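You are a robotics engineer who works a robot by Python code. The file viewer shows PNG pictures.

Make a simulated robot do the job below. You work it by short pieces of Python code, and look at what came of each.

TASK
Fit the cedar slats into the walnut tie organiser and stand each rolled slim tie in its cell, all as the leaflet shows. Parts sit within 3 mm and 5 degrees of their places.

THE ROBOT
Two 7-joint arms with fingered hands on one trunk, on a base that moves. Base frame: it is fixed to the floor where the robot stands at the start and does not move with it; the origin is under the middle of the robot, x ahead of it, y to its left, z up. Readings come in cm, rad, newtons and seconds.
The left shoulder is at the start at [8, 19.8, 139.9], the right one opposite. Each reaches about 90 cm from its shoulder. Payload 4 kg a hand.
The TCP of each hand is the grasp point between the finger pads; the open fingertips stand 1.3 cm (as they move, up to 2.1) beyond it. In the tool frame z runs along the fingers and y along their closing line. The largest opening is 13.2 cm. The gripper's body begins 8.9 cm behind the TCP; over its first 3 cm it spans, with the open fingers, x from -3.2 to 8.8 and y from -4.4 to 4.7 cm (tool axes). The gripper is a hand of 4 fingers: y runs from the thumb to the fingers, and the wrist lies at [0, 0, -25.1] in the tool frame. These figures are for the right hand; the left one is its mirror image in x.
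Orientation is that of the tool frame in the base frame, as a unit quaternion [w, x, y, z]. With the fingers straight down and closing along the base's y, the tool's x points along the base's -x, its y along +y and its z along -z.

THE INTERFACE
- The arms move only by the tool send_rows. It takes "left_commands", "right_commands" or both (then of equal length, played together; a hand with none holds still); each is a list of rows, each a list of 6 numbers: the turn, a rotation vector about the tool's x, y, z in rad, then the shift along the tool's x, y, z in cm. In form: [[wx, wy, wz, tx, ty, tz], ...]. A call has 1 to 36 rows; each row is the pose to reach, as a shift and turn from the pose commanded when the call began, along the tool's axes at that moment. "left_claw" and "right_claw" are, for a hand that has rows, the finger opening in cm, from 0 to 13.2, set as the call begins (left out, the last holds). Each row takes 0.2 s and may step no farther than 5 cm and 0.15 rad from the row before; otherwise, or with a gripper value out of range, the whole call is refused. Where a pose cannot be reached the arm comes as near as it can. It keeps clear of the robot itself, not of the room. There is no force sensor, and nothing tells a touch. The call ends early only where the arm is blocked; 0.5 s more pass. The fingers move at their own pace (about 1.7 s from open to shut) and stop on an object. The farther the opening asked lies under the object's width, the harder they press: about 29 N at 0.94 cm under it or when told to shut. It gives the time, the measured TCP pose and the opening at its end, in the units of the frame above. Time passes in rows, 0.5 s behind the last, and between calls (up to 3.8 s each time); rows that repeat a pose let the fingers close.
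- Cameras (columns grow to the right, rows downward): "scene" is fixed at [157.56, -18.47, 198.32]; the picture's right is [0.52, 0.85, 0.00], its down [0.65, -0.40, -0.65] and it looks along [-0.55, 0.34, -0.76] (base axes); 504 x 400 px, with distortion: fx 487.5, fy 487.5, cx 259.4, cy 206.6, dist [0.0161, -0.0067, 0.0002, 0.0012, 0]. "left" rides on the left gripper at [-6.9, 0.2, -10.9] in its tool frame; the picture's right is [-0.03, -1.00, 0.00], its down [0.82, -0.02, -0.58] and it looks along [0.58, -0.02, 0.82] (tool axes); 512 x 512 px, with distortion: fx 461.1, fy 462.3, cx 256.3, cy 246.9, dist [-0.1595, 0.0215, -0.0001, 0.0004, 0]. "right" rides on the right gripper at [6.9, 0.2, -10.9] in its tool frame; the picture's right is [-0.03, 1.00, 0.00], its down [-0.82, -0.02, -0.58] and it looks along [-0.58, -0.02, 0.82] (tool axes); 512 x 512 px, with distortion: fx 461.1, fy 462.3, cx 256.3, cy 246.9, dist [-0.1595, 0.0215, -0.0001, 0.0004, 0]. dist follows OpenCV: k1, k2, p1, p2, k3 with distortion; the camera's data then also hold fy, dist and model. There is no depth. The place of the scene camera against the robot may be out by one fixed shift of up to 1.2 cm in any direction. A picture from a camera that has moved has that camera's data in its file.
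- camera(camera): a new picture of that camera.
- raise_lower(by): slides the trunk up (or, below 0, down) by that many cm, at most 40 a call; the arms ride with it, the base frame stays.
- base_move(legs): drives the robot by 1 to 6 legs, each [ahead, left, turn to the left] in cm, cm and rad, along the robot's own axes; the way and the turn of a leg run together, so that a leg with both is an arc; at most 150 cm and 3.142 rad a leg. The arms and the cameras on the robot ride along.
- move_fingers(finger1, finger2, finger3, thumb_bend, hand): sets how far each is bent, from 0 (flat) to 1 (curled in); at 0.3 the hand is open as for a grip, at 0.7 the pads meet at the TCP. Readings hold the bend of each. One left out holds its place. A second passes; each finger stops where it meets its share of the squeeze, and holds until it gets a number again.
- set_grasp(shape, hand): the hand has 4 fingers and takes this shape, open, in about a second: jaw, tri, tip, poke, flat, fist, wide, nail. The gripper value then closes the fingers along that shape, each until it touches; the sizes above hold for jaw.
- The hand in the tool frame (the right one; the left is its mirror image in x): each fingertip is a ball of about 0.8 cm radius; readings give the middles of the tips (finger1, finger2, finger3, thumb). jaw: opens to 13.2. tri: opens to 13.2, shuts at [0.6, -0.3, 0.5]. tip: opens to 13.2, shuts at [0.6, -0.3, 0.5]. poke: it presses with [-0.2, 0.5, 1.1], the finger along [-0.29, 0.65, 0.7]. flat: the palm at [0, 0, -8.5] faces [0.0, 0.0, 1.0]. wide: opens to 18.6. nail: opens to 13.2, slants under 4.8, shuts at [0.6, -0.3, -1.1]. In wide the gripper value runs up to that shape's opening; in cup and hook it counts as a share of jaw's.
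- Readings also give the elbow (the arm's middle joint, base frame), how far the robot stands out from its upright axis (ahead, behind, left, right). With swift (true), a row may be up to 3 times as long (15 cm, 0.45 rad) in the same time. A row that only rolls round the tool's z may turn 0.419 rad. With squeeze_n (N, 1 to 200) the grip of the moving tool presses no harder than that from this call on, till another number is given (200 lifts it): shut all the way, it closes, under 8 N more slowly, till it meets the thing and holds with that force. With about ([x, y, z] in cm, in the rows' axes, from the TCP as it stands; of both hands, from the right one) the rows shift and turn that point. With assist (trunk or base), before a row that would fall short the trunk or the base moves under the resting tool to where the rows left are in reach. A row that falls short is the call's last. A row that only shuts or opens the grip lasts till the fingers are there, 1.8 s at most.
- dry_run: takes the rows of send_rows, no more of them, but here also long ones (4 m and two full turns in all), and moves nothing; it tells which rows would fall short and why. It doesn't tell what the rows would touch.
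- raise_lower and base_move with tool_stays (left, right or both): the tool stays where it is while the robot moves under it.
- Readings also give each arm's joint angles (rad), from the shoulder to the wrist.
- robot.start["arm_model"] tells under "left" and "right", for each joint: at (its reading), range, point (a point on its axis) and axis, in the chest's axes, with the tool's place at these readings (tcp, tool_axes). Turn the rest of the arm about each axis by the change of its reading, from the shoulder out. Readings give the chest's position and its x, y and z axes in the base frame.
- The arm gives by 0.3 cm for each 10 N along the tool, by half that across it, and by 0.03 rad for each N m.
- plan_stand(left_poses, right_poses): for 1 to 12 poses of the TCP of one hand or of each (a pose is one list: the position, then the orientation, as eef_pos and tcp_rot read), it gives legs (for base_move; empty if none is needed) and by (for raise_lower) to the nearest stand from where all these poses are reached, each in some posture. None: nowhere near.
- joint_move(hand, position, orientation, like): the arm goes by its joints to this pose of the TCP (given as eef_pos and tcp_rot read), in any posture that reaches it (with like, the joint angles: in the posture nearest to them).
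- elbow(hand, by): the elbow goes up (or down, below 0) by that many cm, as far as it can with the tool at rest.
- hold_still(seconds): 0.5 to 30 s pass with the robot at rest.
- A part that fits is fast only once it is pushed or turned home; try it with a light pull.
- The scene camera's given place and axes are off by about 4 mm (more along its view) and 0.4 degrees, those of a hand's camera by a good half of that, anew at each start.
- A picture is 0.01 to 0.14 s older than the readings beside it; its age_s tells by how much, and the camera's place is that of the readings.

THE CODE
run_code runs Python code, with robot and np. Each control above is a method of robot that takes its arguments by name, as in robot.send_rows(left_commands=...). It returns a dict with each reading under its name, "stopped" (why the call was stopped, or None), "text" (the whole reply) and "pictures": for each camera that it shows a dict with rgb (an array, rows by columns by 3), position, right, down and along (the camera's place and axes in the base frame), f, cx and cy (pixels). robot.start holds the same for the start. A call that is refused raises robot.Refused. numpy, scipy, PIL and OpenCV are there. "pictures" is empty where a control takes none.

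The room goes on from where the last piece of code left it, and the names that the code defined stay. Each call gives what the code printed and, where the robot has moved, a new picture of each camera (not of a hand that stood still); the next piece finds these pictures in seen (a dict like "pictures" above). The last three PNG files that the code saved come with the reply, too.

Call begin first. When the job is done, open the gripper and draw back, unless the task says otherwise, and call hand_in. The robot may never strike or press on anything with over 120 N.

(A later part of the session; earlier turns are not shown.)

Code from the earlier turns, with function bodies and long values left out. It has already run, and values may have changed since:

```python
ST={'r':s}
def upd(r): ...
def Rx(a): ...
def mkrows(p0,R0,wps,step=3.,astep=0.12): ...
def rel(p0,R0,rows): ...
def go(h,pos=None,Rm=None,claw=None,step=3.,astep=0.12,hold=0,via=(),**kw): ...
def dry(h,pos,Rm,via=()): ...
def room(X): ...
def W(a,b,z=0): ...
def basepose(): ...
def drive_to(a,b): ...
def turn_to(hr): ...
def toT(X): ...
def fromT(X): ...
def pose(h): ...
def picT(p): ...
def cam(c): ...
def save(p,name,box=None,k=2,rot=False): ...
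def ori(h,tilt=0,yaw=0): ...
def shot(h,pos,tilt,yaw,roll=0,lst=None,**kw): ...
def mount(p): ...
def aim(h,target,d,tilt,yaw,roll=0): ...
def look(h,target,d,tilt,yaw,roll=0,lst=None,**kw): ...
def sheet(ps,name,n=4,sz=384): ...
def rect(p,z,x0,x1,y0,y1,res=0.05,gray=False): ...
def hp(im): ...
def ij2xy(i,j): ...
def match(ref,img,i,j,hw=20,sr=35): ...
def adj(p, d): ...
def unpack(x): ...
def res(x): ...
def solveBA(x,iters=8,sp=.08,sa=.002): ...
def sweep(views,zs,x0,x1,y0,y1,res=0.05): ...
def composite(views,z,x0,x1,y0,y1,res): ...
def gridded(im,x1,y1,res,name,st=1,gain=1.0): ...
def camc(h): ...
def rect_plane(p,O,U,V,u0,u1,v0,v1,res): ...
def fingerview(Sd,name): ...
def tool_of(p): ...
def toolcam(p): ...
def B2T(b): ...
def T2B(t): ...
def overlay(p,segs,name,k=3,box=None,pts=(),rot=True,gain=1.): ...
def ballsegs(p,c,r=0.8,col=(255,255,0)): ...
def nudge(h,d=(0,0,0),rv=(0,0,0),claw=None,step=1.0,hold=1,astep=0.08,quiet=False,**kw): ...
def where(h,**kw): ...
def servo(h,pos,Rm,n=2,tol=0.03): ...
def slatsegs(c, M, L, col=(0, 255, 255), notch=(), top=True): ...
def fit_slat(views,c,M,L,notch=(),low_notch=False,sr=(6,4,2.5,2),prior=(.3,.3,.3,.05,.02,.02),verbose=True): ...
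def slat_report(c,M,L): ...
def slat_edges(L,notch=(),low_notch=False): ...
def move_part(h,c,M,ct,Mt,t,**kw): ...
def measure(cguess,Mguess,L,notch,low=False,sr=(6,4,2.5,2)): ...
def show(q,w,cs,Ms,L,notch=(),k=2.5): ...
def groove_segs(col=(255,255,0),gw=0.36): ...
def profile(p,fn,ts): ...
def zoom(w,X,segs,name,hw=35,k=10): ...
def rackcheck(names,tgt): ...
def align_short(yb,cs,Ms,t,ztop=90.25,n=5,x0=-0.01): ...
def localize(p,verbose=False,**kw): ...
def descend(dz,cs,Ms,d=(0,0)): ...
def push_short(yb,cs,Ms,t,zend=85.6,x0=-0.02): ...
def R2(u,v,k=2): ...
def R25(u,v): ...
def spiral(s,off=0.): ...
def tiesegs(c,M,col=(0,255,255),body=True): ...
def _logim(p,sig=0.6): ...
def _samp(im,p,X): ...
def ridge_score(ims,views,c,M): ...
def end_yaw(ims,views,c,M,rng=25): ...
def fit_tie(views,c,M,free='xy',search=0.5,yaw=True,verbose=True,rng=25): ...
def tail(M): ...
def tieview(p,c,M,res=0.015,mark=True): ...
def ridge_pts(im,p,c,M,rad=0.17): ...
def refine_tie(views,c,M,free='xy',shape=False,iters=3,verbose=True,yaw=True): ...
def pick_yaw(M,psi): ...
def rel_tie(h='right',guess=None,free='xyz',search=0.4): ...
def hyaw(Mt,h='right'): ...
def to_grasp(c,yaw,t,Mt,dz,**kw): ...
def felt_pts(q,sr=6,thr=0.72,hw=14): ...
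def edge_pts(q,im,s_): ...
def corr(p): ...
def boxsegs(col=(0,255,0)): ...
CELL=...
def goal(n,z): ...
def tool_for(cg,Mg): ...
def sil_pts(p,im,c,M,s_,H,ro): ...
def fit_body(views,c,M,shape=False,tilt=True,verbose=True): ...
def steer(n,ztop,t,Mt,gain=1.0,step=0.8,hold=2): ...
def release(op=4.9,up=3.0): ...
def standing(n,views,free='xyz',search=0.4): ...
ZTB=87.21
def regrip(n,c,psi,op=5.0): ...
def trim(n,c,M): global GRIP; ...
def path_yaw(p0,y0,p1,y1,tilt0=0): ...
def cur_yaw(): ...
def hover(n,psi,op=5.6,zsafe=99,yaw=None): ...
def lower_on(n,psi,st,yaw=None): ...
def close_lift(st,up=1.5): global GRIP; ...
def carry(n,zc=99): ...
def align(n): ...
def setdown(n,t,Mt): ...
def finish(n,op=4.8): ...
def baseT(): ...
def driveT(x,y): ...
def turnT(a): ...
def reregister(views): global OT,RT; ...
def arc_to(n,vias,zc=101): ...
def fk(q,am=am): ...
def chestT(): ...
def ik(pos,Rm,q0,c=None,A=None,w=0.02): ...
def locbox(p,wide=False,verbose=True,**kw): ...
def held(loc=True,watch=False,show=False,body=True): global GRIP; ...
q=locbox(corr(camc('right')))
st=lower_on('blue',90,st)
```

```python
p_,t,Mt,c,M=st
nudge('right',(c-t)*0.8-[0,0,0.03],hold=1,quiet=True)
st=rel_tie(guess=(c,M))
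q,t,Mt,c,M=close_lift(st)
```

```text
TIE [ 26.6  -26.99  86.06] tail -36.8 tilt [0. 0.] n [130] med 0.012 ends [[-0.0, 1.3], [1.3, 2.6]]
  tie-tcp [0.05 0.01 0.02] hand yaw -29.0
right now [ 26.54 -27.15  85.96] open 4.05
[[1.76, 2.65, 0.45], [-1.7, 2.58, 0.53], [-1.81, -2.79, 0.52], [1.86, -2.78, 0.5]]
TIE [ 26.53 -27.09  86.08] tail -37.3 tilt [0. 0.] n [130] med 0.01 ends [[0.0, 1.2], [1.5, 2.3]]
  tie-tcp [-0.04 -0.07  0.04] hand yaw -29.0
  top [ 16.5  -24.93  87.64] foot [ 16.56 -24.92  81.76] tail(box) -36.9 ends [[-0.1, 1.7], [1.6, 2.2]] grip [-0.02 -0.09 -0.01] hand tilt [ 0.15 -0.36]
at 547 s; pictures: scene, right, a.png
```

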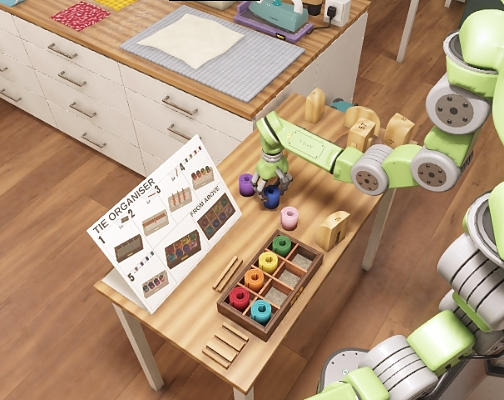

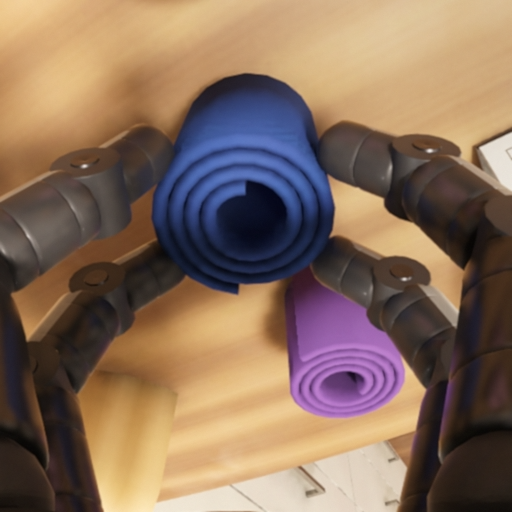

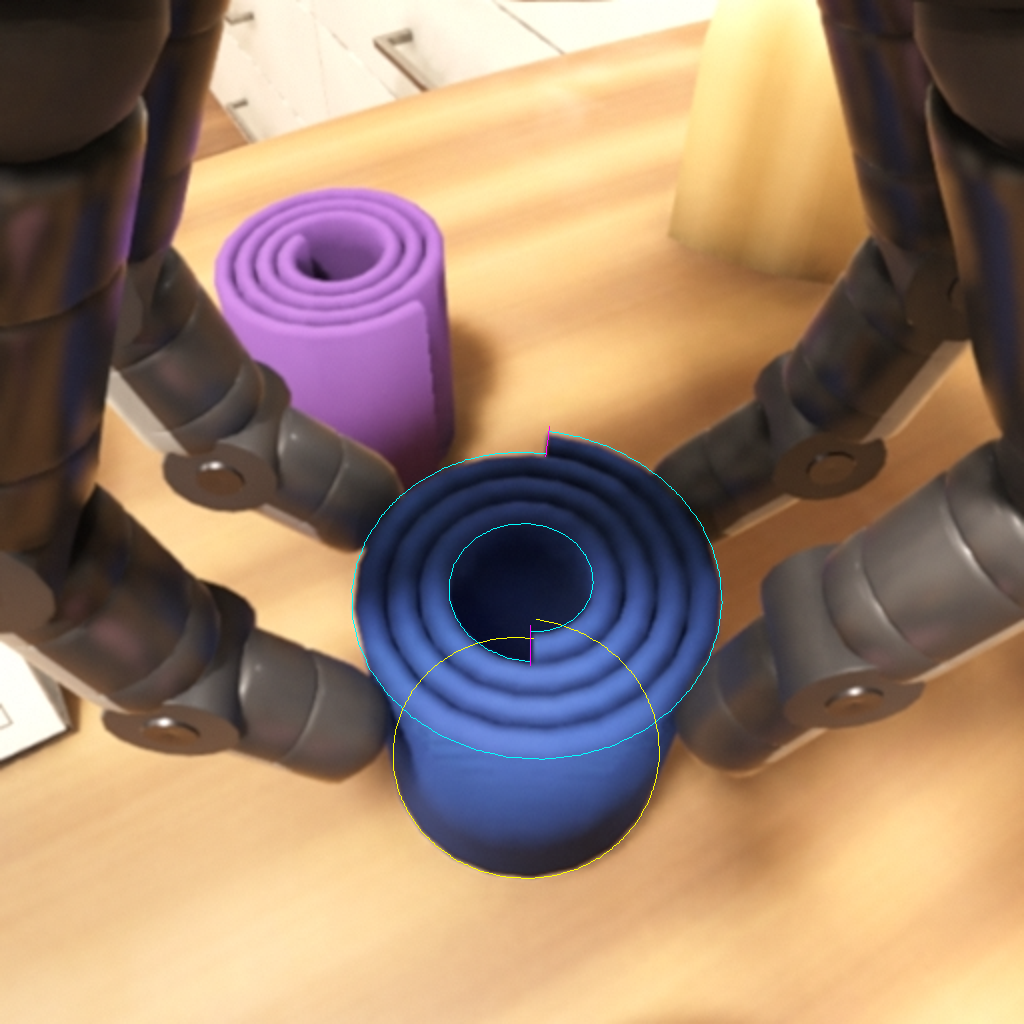

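```python
if carry('blue'): q,t,Mt,c,M=align('blue');print(CELL['blue'])
```

```text
place yaw 90.56921632908686 every row is in reach
right fingertips at the last pose, as now bent (base frame): [[105.5, 23.8, 86.5], [107.1, 20.5, 86.5], [102.2, 18.3, 86.6], [100.6, 21.6, 86.6]]
right at [ 6.69  1.3  95.01] err [ 0.12 -0.03  0.02] ang 0.21 open 3.98
[-0.407, -0.576, 1.264, 1.059, 2.377, 2.164, 0.063]
 loc EDGES ONLY diff 0.11 0.76 tcp shift [ 0.02  0.08 -0.03] rot 0.69
  top [-3.25  3.49 95.06] foot [-3.25  3.39 89.18] tail(box) 82.7 ends [[1.2, 1.1], [-0.1, 1.9]] grip [-0.03 -0.08  0.02] hand tilt [ 0.61 -0.91]
 loc felt+edges diff 0.0 0.03 tcp shift [ 0.04 -0.11 -0.07] rot 0.16
  top [-3.53  3.3  92.14] foot [-3.51  3.41 86.26] tail(box) 82.8 ends [[1.8, 1.5], [-0.1, 1.9]] grip [-0.02 -0.08  0.01] hand tilt [0.83 1.14]
(-3.395, 3.395)
at 555 s; pictures: scene, right, a.png
```

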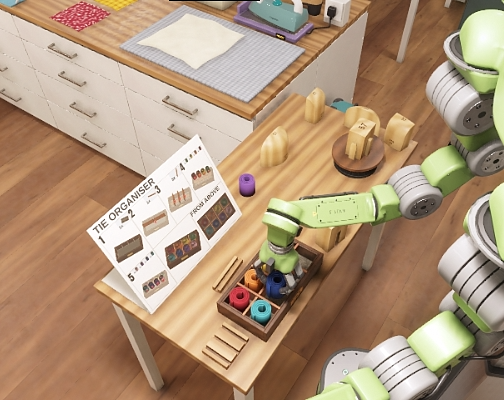

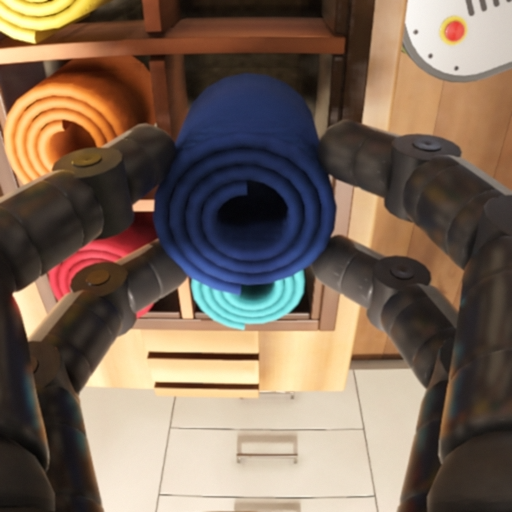

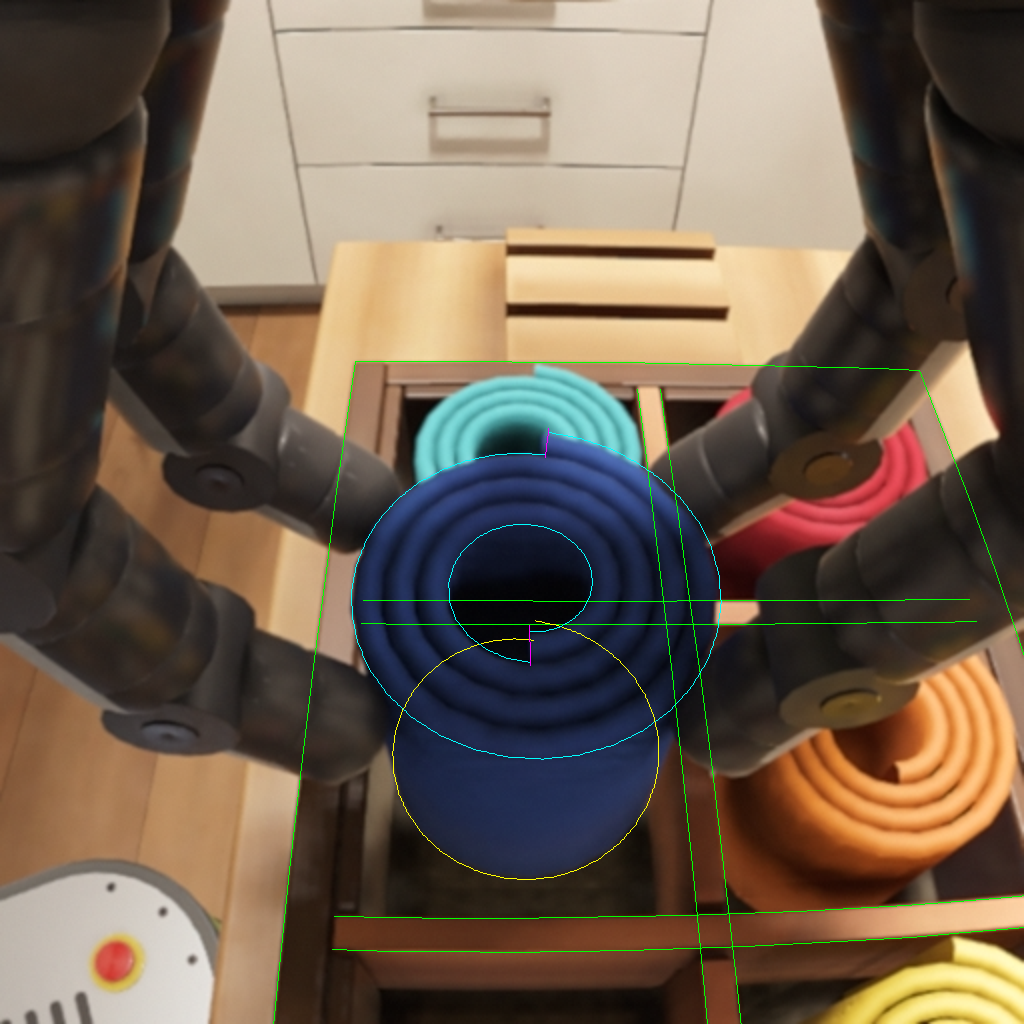

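```python
q,t,Mt,c,M=setdown('blue',t,Mt);print(ST['r']['right_joint angles'])
```

```text
loc felt+edges diff 0.0 0.0 tcp shift [-0.   -0.13 -0.04] rot 0.23
  top [-3.54  3.45 89.3 ] foot [-3.51  3.47 83.42] tail(box) 82.9 ends [[1.1, 0.9], [-0.2, 1.7]] grip [-0.02 -0.08  0.01] hand tilt [0.98 0.37]
 loc felt+edges diff 0.0 0.0 tcp shift [-0.01  0.03 -0.07] rot 0.17
  top [-3.29  3.32 87.44] foot [-3.31  3.3  81.56] tail(box) 82.8 ends [[1.8, 2.4], [0.9, 0.7]] grip [-0.03 -0.08  0.02] hand tilt [ 0.54 -0.01]
 loc felt+edges diff 0.0 0.0 tcp shift [-0.05 -0.16  0.  ] rot 0.04
  top [-3.4   3.35 87.4 ] foot [-3.42  3.34 81.52] tail(box) 82.9 ends [[1.8, 2.4], [0.8, 0.7]] grip [-0.03 -0.08  0.02] hand tilt [0.48 0.01]
 loc felt+edges diff 0.0 0.0 tcp shift [ 0.05 -0.   -0.05] rot 0.13
  top [-3.36  3.36 87.18] foot [-3.38  3.34 81.3 ] tail(box) 82.8 ends [[1.8, 2.4], [1.1, 0.6]] grip [-0.02 -0.07  0.  ] hand tilt [ 0.51 -0.01]
[-0.405, -0.463, 1.019, 1.016, 2.524, 1.904, 0.206]
at 560 s; pictures: scene, right, a.png
```

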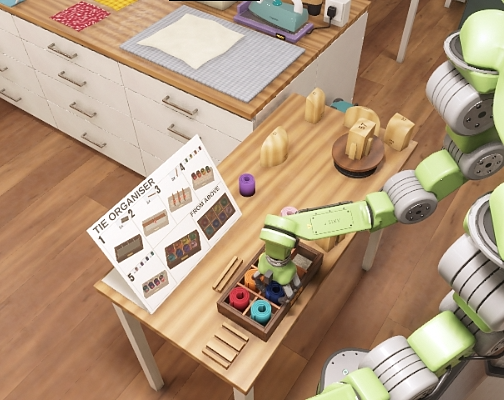

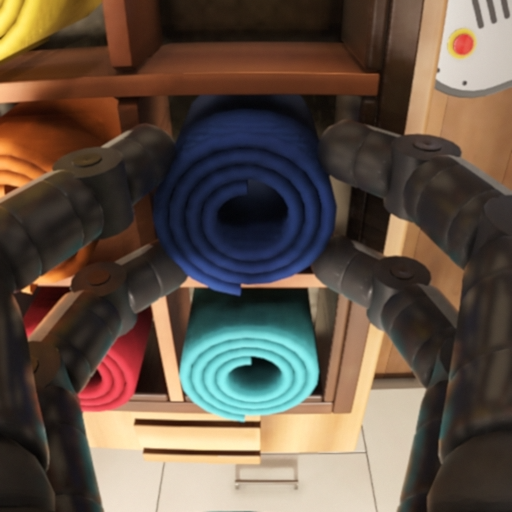

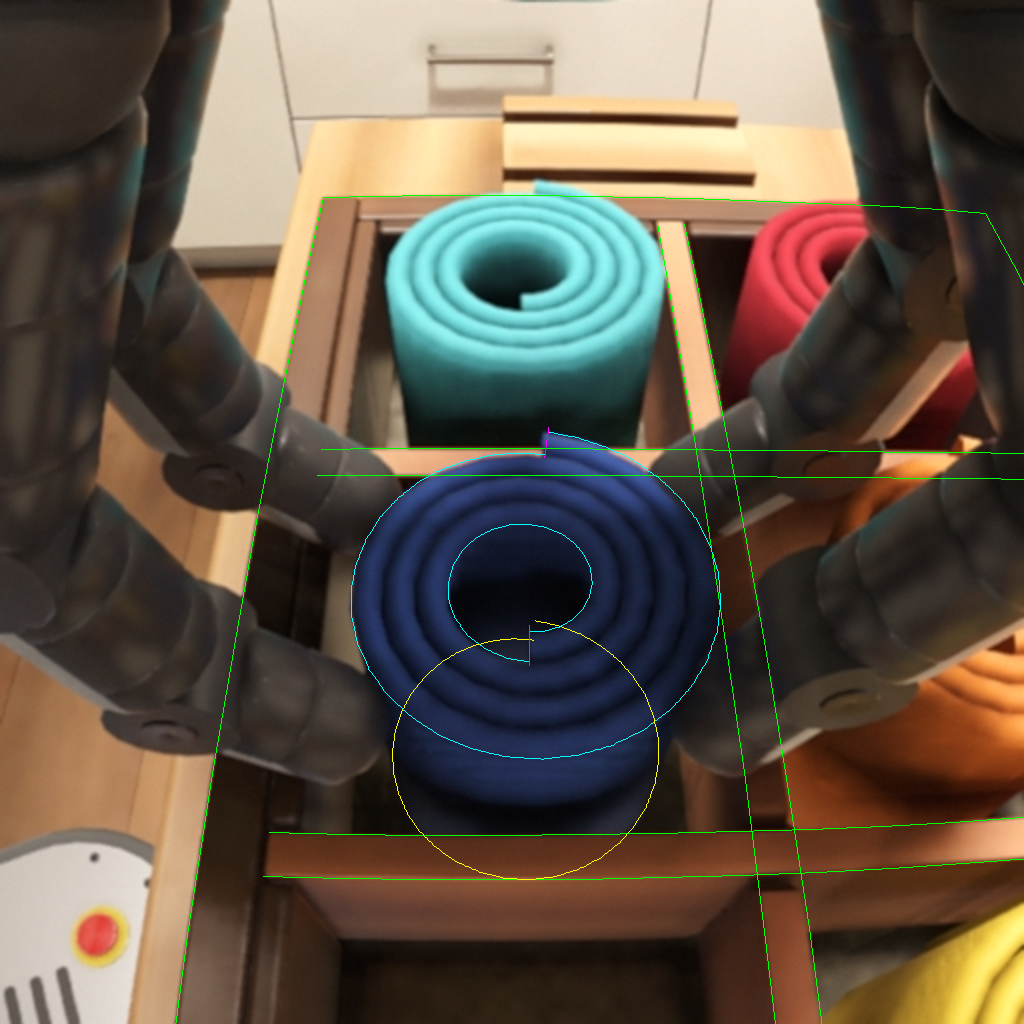

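```python
c,M=finish('blue',op=4.65)
nudge('right',(0,0,6),step=1.5,hold=1)
nudge('right',claw=13.2,hold=5,quiet=True)
q=locbox(corr(camc('right')))
for n in ('blue','teal','orange','red'): standing(n,[q])
overlay(q,boxsegs()+sum([tiesegs(*goal(n,ZTB),body=False) for n in ('red','orange','teal','blue')],[]),'a.png',k=2)
```

```text
loc felt+edges diff 0.0 0.0 tcp shift [ 0.05  0.01 -0.06] rot 0.17
blue off [ 0.04 -0.04] z 87.18 tail err 1.7
 loc felt+edges diff 0.0 0.01 tcp shift [-0.02 -0.   -0.11] rot 0.18
blue off [ 0.04 -0.05] z 87.2 tail err 1.1
right now [ 6.7   1.21 95.62] open 4.76
 loc felt+edges diff 0.0 0.0 tcp shift [-0.03  0.01 -0.03] rot 0.18
blue off [ 0.05 -0.01] z 87.14 tail err 0.8
teal off [ 0.03 -0.02] z 87.19 tail err 1.1
orange off [0.05 0.01] z 87.13 tail err 1.5
red off [-0.01  0.02] z 87.24 tail err 1.3
at 566 s; pictures: scene, right, a.png
```

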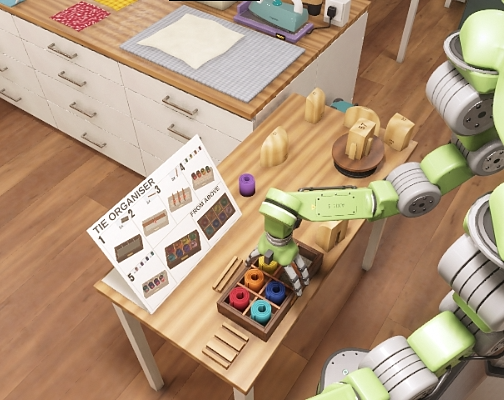

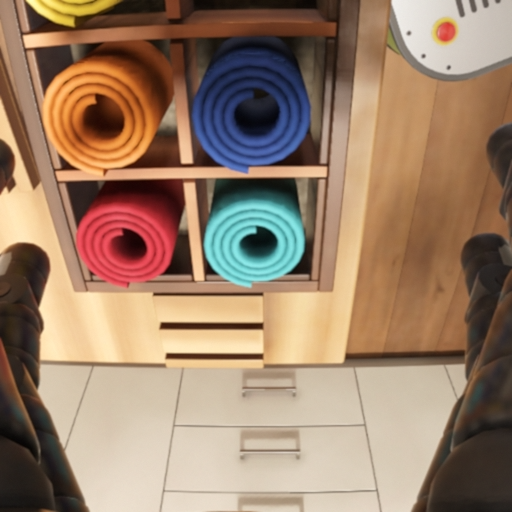

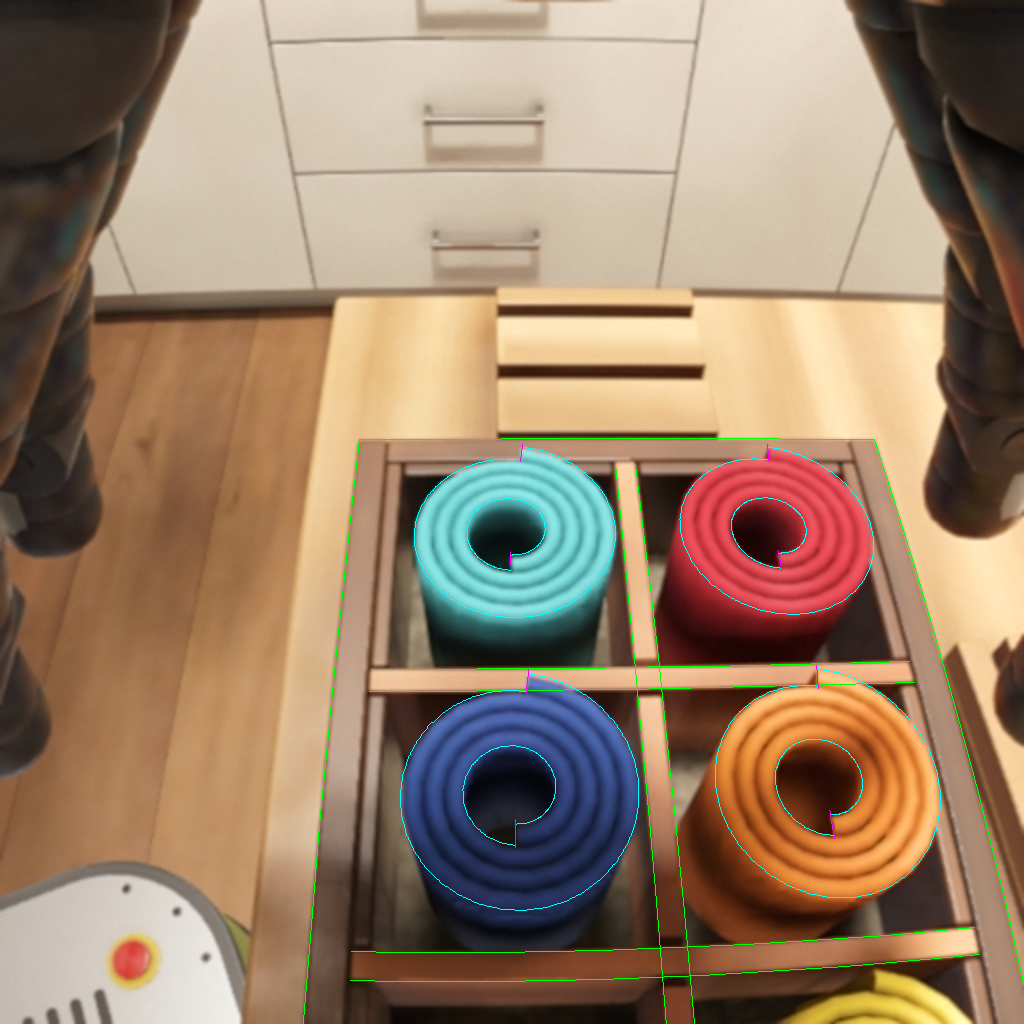

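```python
nudge('right',(0,0,3.5),claw=5.6,step=1.5,hold=3,quiet=True)
st=hover('purple',0)
```

```text
pick yaw 117.56937595357567 every row is in reach
right fingertips at the last pose, as now bent (base frame): [[65.2, 39.1, 85.3], [68.1, 36.9, 85.3], [63.9, 31.5, 85.3], [60.6, 33.4, 85.2]]
right at [ 36.44 -27.93  91.34] err [-0.22  0.11 -0.11] ang 0.33 open 5.56
[0.489, 0.438, 0.663, 0.354, 2.608, 1.751, -1.087] [  6.56 -26.31 123.85]
TIE [ 36.5  -28.26  85.98] tail -161.7 tilt [0. 0.] n [130] med 0.005 ends [[-0.0, 1.3], [-1.4, 2.3]]
  tie-tcp [ 0.15 -0.46 -5.33] hand yaw 117.7
at 573 s; pictures: scene, right, a.png
```

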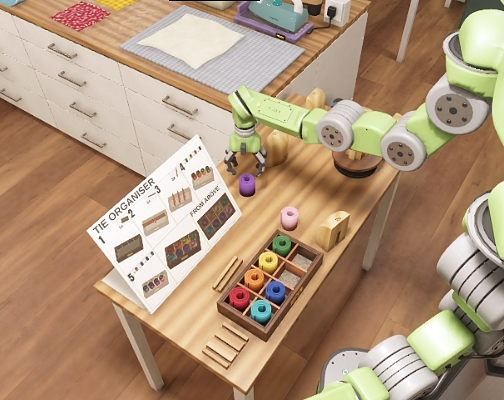

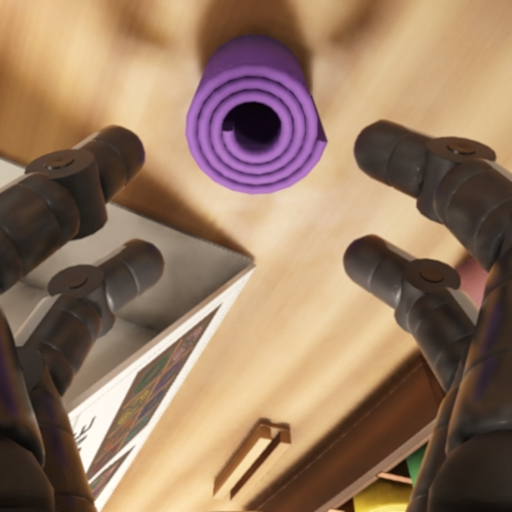

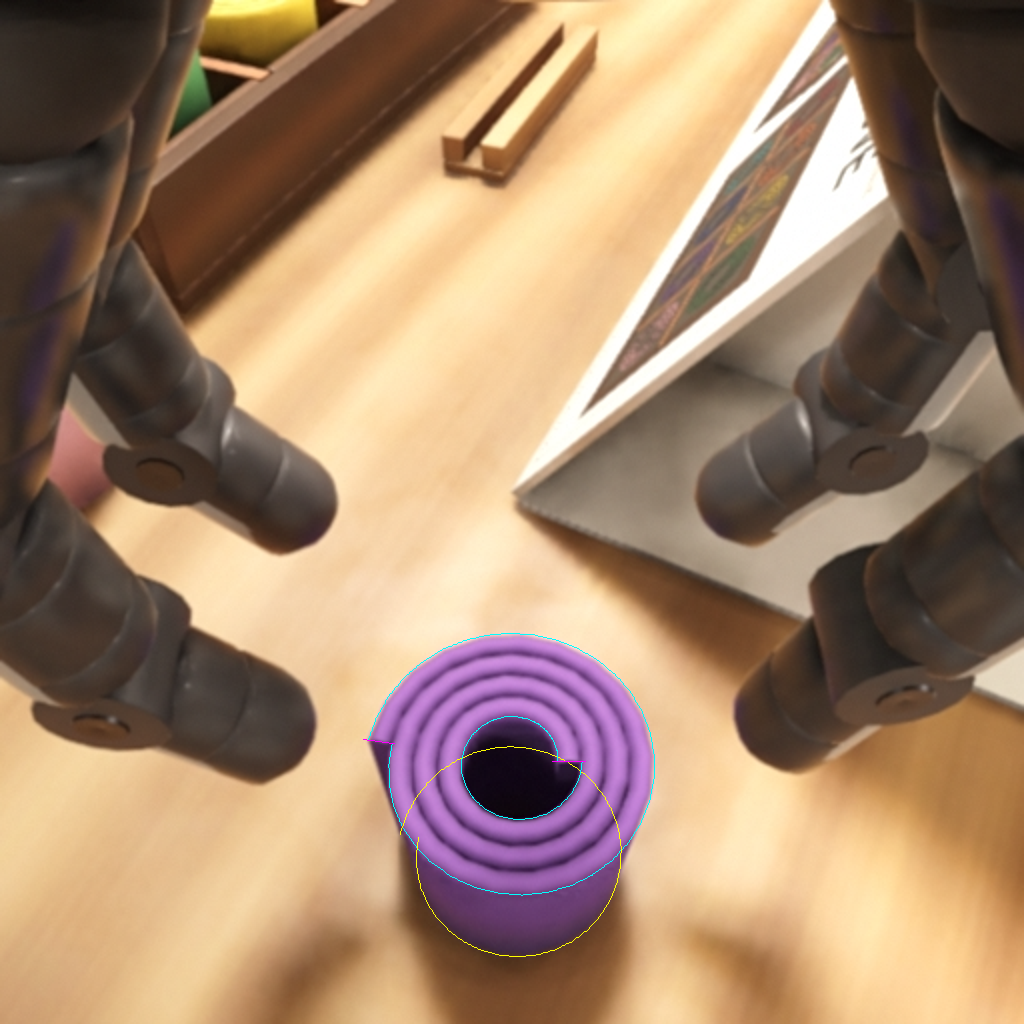

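```python
r=upd(robot.raise_lower(by=-4,tool_stays='right'));print(r['right_joint angles'],toT(r['chest position']))
st=rel_tie(guess=(st[3],st[4]))
st=lower_on('purple',0,st)
```

```text
[0.489, 0.394, 0.752, 0.391, 2.557, 1.864, -1.14] [-32.38  -9.85 140.13]
TIE [ 36.47 -28.18  85.96] tail -161.8 tilt [0. 0.] n [130] med 0.004 ends [[-0.0, 1.2], [-1.0, 2.3]]
  tie-tcp [ 0.17 -0.47 -5.06] hand yaw 117.6
TIE [ 36.5  -28.28  85.99] tail -161.8 tilt [0. 0.] n [130] med 0.004 ends [[-0.0, 1.8], [-0.3, 2.0]]
  tie-tcp [-0.06  0.02 -2.37] hand yaw 116.2
TIE [ 36.58 -28.3   85.98] tail -162.2 tilt [0. 0.] n [130] med 0.006 ends [[-0.0, 1.7], [1.0, 1.7]]
  tie-tcp [ 0.03  0.03 -0.04] hand yaw 115.6
at 577 s; pictures: scene, right, left, a.png
```

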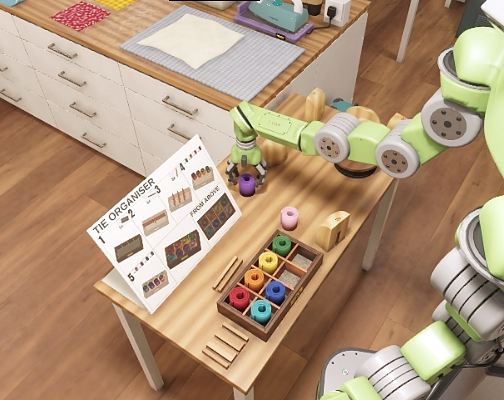

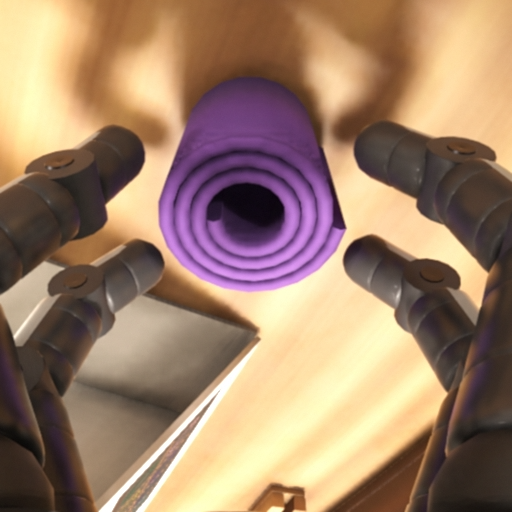

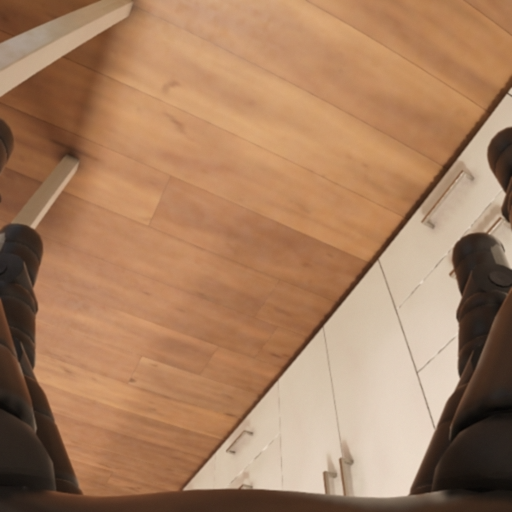

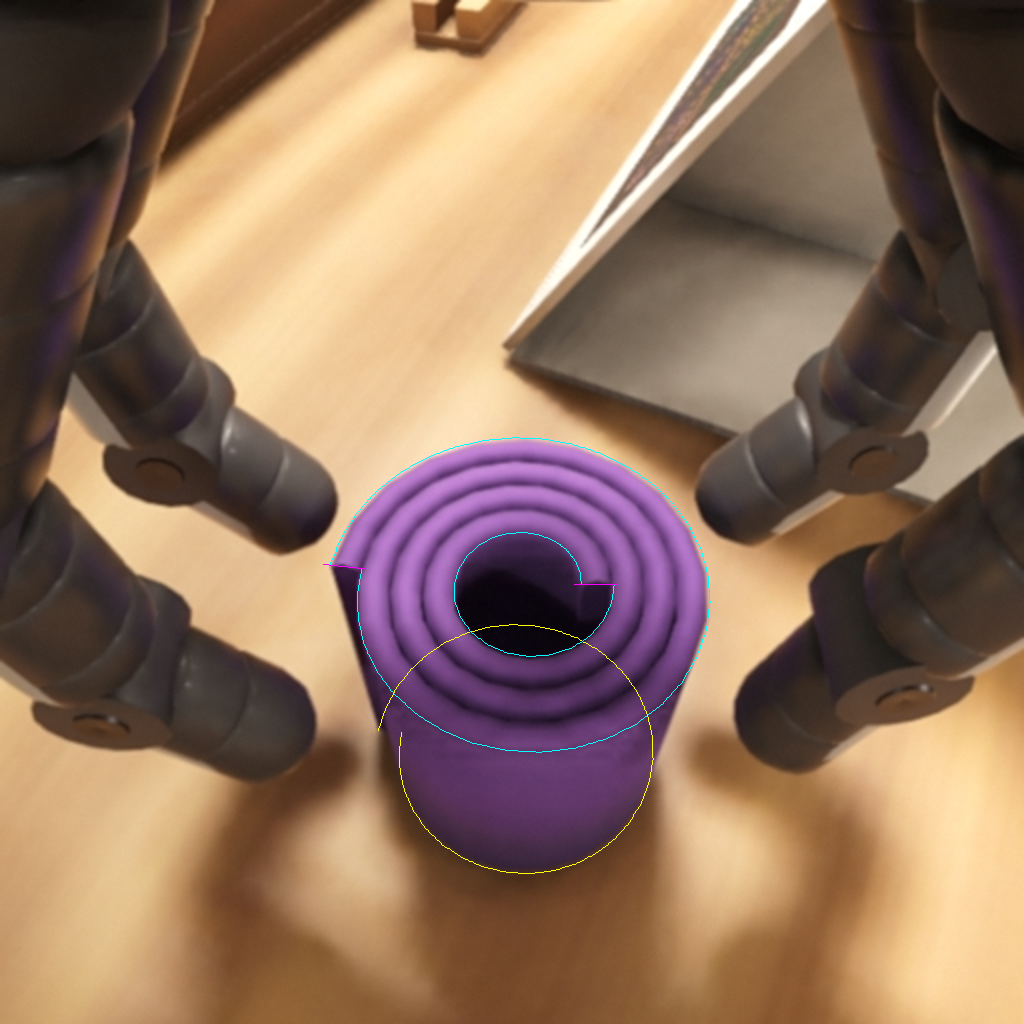

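```python
q,t,Mt,c,M=close_lift(st)
```

```text
right now [ 36.67 -28.46  86.04] open 3.76
[[1.81, 2.69, 0.49], [-1.86, 2.79, 0.55], [-1.73, -2.62, 0.52], [1.91, -2.6, 0.5]]
TIE [ 36.52 -28.34  86.  ] tail -162.7 tilt [0. 0.] n [130] med 0.008 ends [[0.0, 2.1], [1.0, 1.6]]
  tie-tcp [-0.03 -0.02 -0.01] hand yaw 115.6
  top [ 26.88 -26.06  87.44] foot [ 26.87 -26.04  81.56] tail(box) -162.3 ends [[0.1, 2.4], [0.9, 1.6]] grip [-0.01  0.03  0.03] hand tilt [0.2  0.12]
at 581 s; pictures: scene, right, a.png
```

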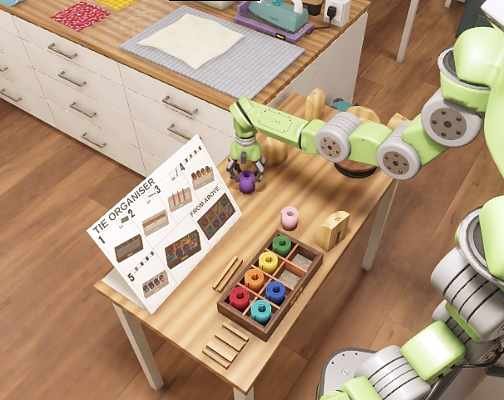

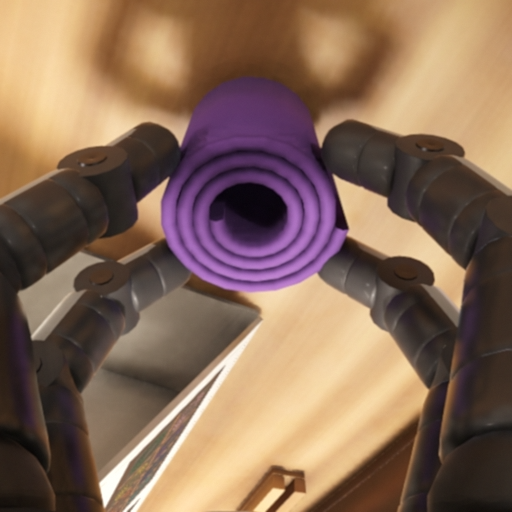

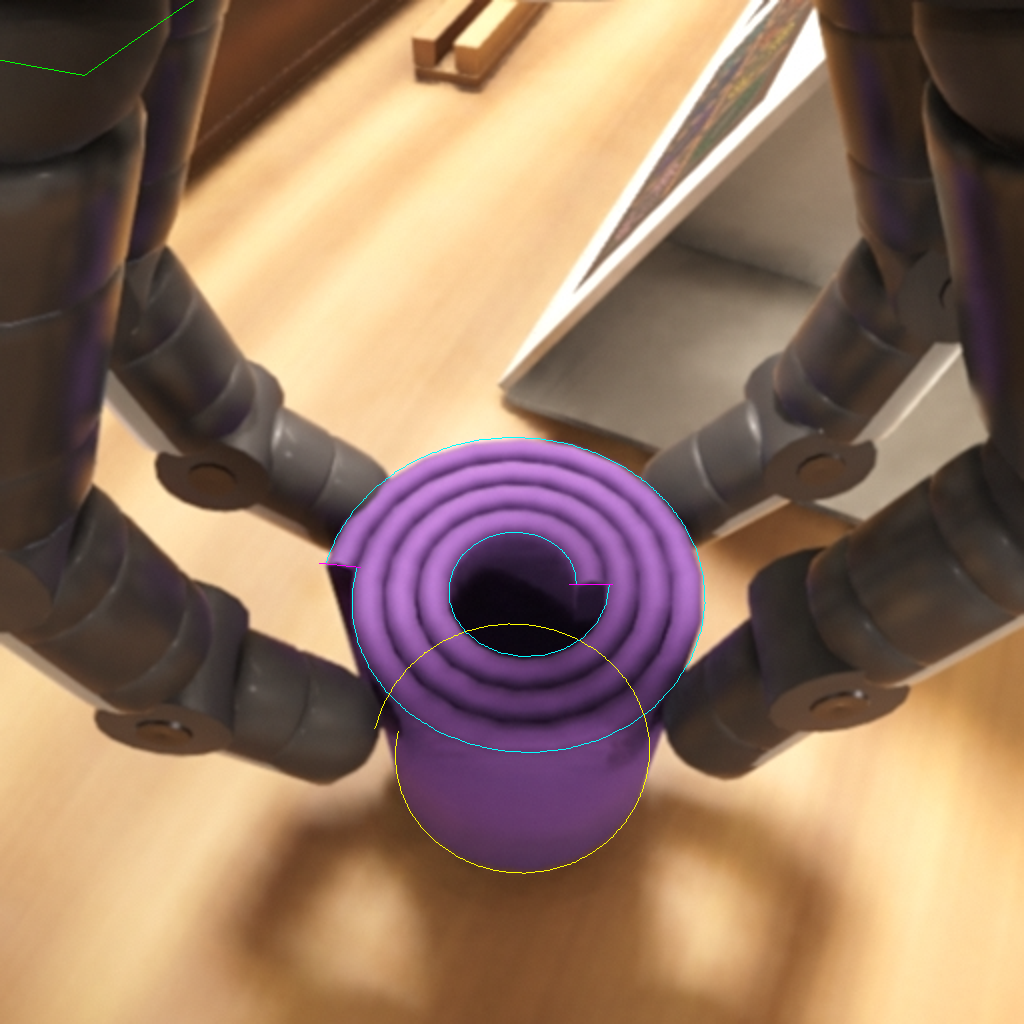

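```python
p0,M0=pose('right')
go('right',[p0[0],p0[1],99],M0,step=1.5,hold=1)
driveT(-38,-8)
if carry('purple'): q,t,Mt,c,M=align('purple');print(CELL['purple'])
```

```text
right at [ 36.81 -28.23  98.92] err [ 0.08  0.14 -0.08] ang 0.11 open 3.76
base (array([-38.12,  -8.19,   0.  ]), np.float64(24.707256474067663))
place yaw 0.5854210592169109 every row is in reach
right fingertips at the last pose, as now bent (base frame): [[103.6, 25.5, 86.4], [100.4, 24.0, 86.4], [98.1, 28.8, 86.4], [101.5, 30.4, 86.4]]
right at [ 6.99 -5.68 94.83] err [ 0.4  -0.19 -0.2 ] ang 0.38 open 3.76
[-0.098, -0.454, 0.99, 1.379, 2.18, 2.475, 1.117]
 loc felt+edges diff 0.01 0.02 tcp shift [ 0.03  0.02 -0.02] rot 0.18
  top [-2.98 -3.4  94.72] foot [-3.06 -3.41 88.84] tail(box) 83.0 ends [[1.2, 1.8], [-0.8, 2.2]] grip [-0.07  0.05  0.04] hand tilt [-0.41 -0.03]
 loc EDGES ONLY diff 0.64 0.79 tcp shift [-0.1  -0.03  0.03] rot 0.22
  top [-3.49 -3.36 92.19] foot [-3.5  -3.35 86.31] tail(box) 82.3 ends [[1.2, 1.9], [-0.8, 2.3]] grip [-0.07  0.05  0.05] hand tilt [0.29 0.22]
(-3.395, -3.395)
at 592 s; pictures: scene, right, left, a.png
```

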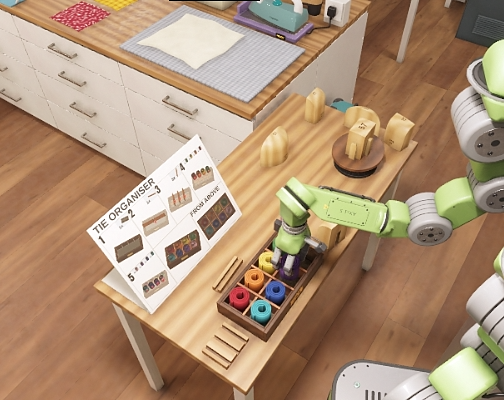

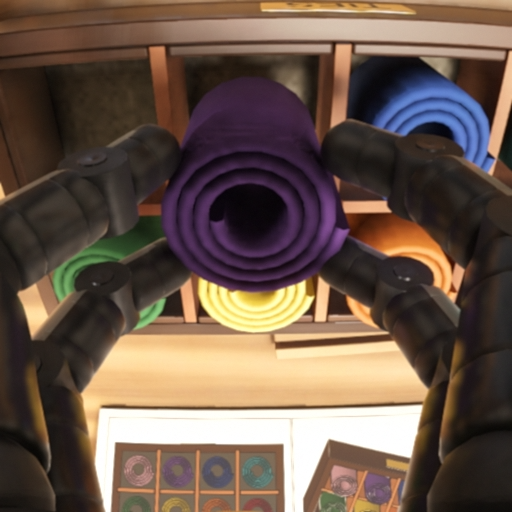

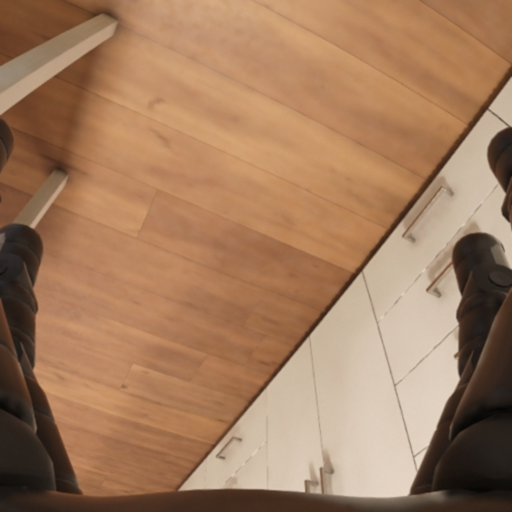

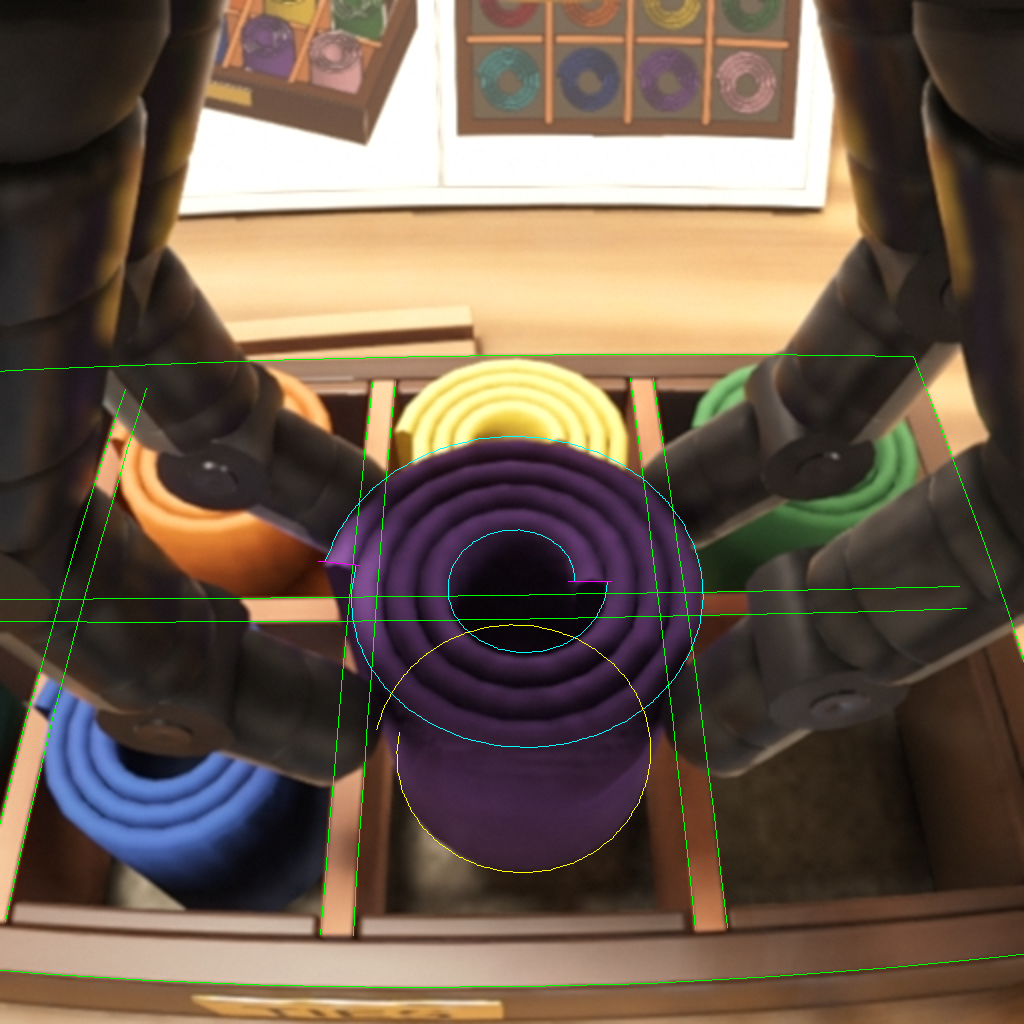

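```python
q,t,Mt,c,M=setdown('purple',t,Mt);print(ST['r']['right_joint angles'])
```

```text
loc felt+edges diff 0.03 0.2 tcp shift [-0.01  0.09 -0.08] rot 0.09
  top [-3.38 -3.54 89.34] foot [-3.36 -3.57 83.46] tail(box) 82.6 ends [[0.7, 1.8], [-1.2, 2.1]] grip [-0.09  0.02  0.05] hand tilt [ 0.63 -0.12]
 loc felt+edges diff 0.02 0.09 tcp shift [ 0.04  0.03 -0.12] rot 0.14
  top [-3.44 -3.44 87.48] foot [-3.42 -3.47 81.6 ] tail(box) 82.7 ends [[0.7, 2.1], [-1.1, 2.1]] grip [-0.1   0.02  0.06] hand tilt [ 0.57 -0.1 ]
 loc felt+edges diff 0.02 0.12 tcp shift [-0.08  0.15 -0.1 ] rot 0.17
  top [-3.38 -3.35 87.4 ] foot [-3.38 -3.34 81.52] tail(box) 82.7 ends [[0.7, 2.1], [-1.2, 2.1]] grip [-0.1   0.02  0.06] hand tilt [0.32 0.2 ]
 loc felt+edges diff 0.02 0.13 tcp shift [0.04 0.07 0.04] rot 0.32
  top [-3.4  -3.33 87.19] foot [-3.41 -3.32 81.31] tail(box) 82.7 ends [[0.8, 2.2], [-0.9, 2.1]] grip [-0.08  0.03  0.04] hand tilt [0.33 0.24]
[-0.105, -0.368, 0.721, 1.396, 2.389, 2.166, 1.335]
at 596 s; pictures: scene, right, a.png
```

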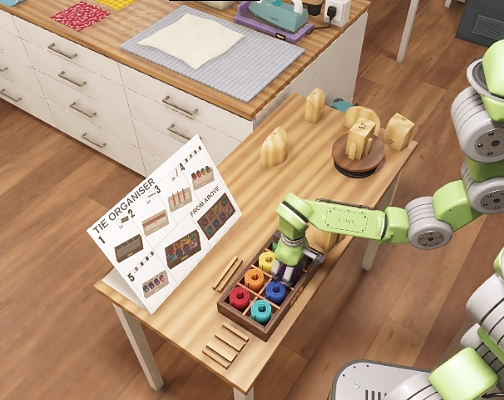

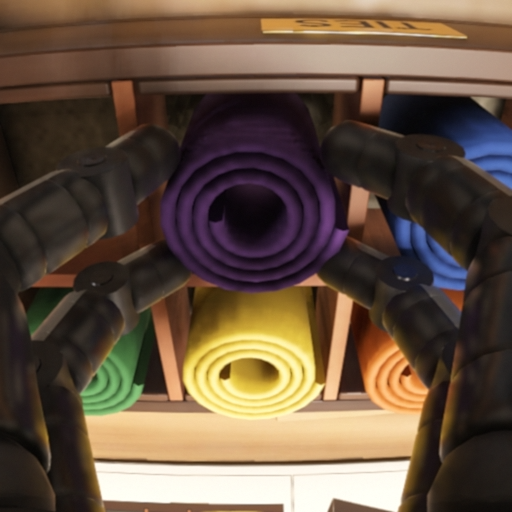

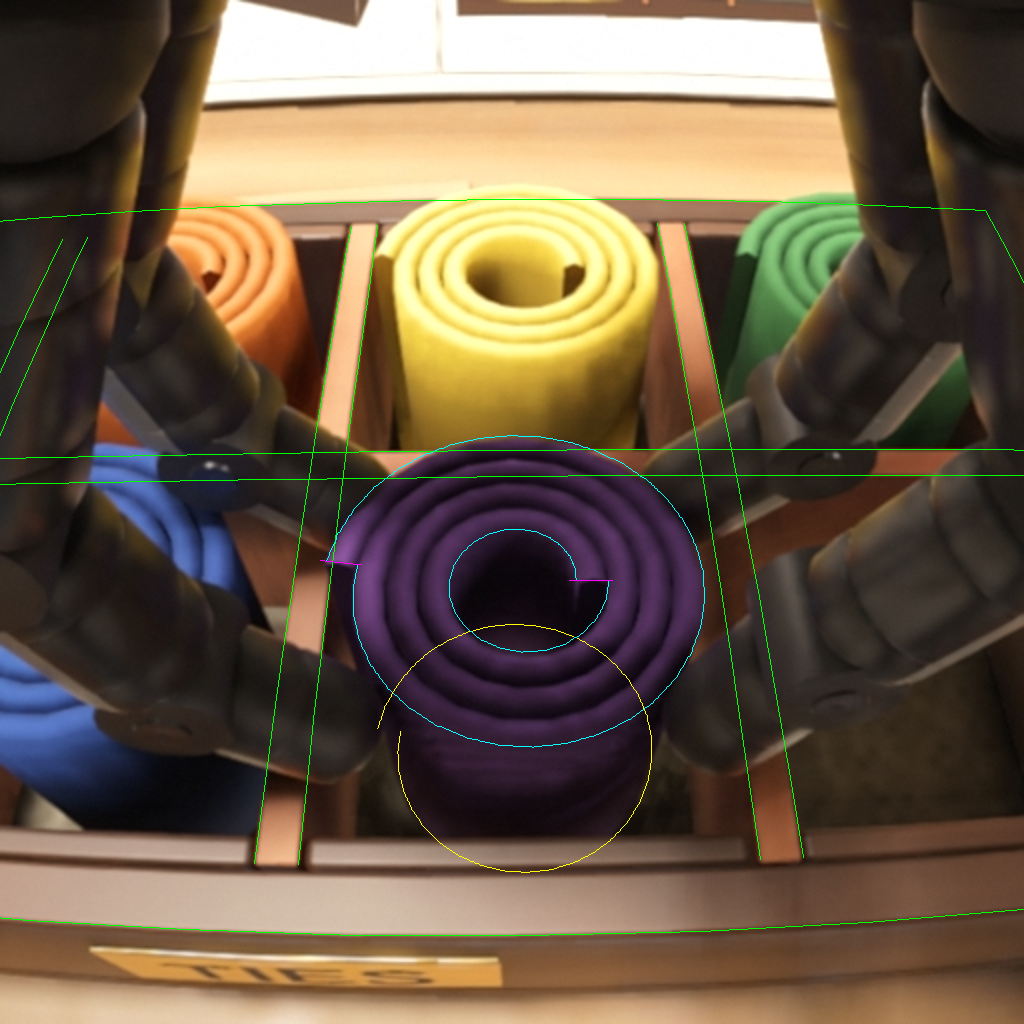

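```python
c,M=finish('purple',op=4.5)
nudge('right',(0,0,6),step=1.5,hold=1)
nudge('right',claw=13.2,hold=5,quiet=True)
q=locbox(corr(camc('right')))
for n in ('purple','blue','orange','yellow','green'): standing(n,[q])
overlay(q,boxsegs()+sum([tiesegs(*goal(n,ZTB),body=False) for n in ('purple','blue','orange','yellow','green')],[]),'a.png',k=2)
```

```text
loc felt+edges diff 0.01 0.06 tcp shift [0.05 0.08 0.04] rot 0.29
purple off [-0.02  0.12] z 87.17 tail err 1.0
 loc felt+edges diff 0.04 0.21 tcp shift [0.01 0.24 0.03] rot 0.16
purple off [-0.05  0.12] z 87.2 tail err 1.4
right now [ 6.67 -5.48 95.63] open 4.53
 loc felt+edges diff 0.0 0.02 tcp shift [-0.05  0.    0.09] rot 0.1
purple off [-0.03  0.11] z 87.22 tail err 1.7
blue off [-0.   -0.04] z 87.26 tail err 3.8
orange off [0.02 0.  ] z 87.22 tail err 0.5
yellow off [0.03 0.  ] z 87.21 tail err 0.4
green off [-0.03 -0.04] z 87.2 tail err -2.0
at 603 s; pictures: scene, right, a.png
```

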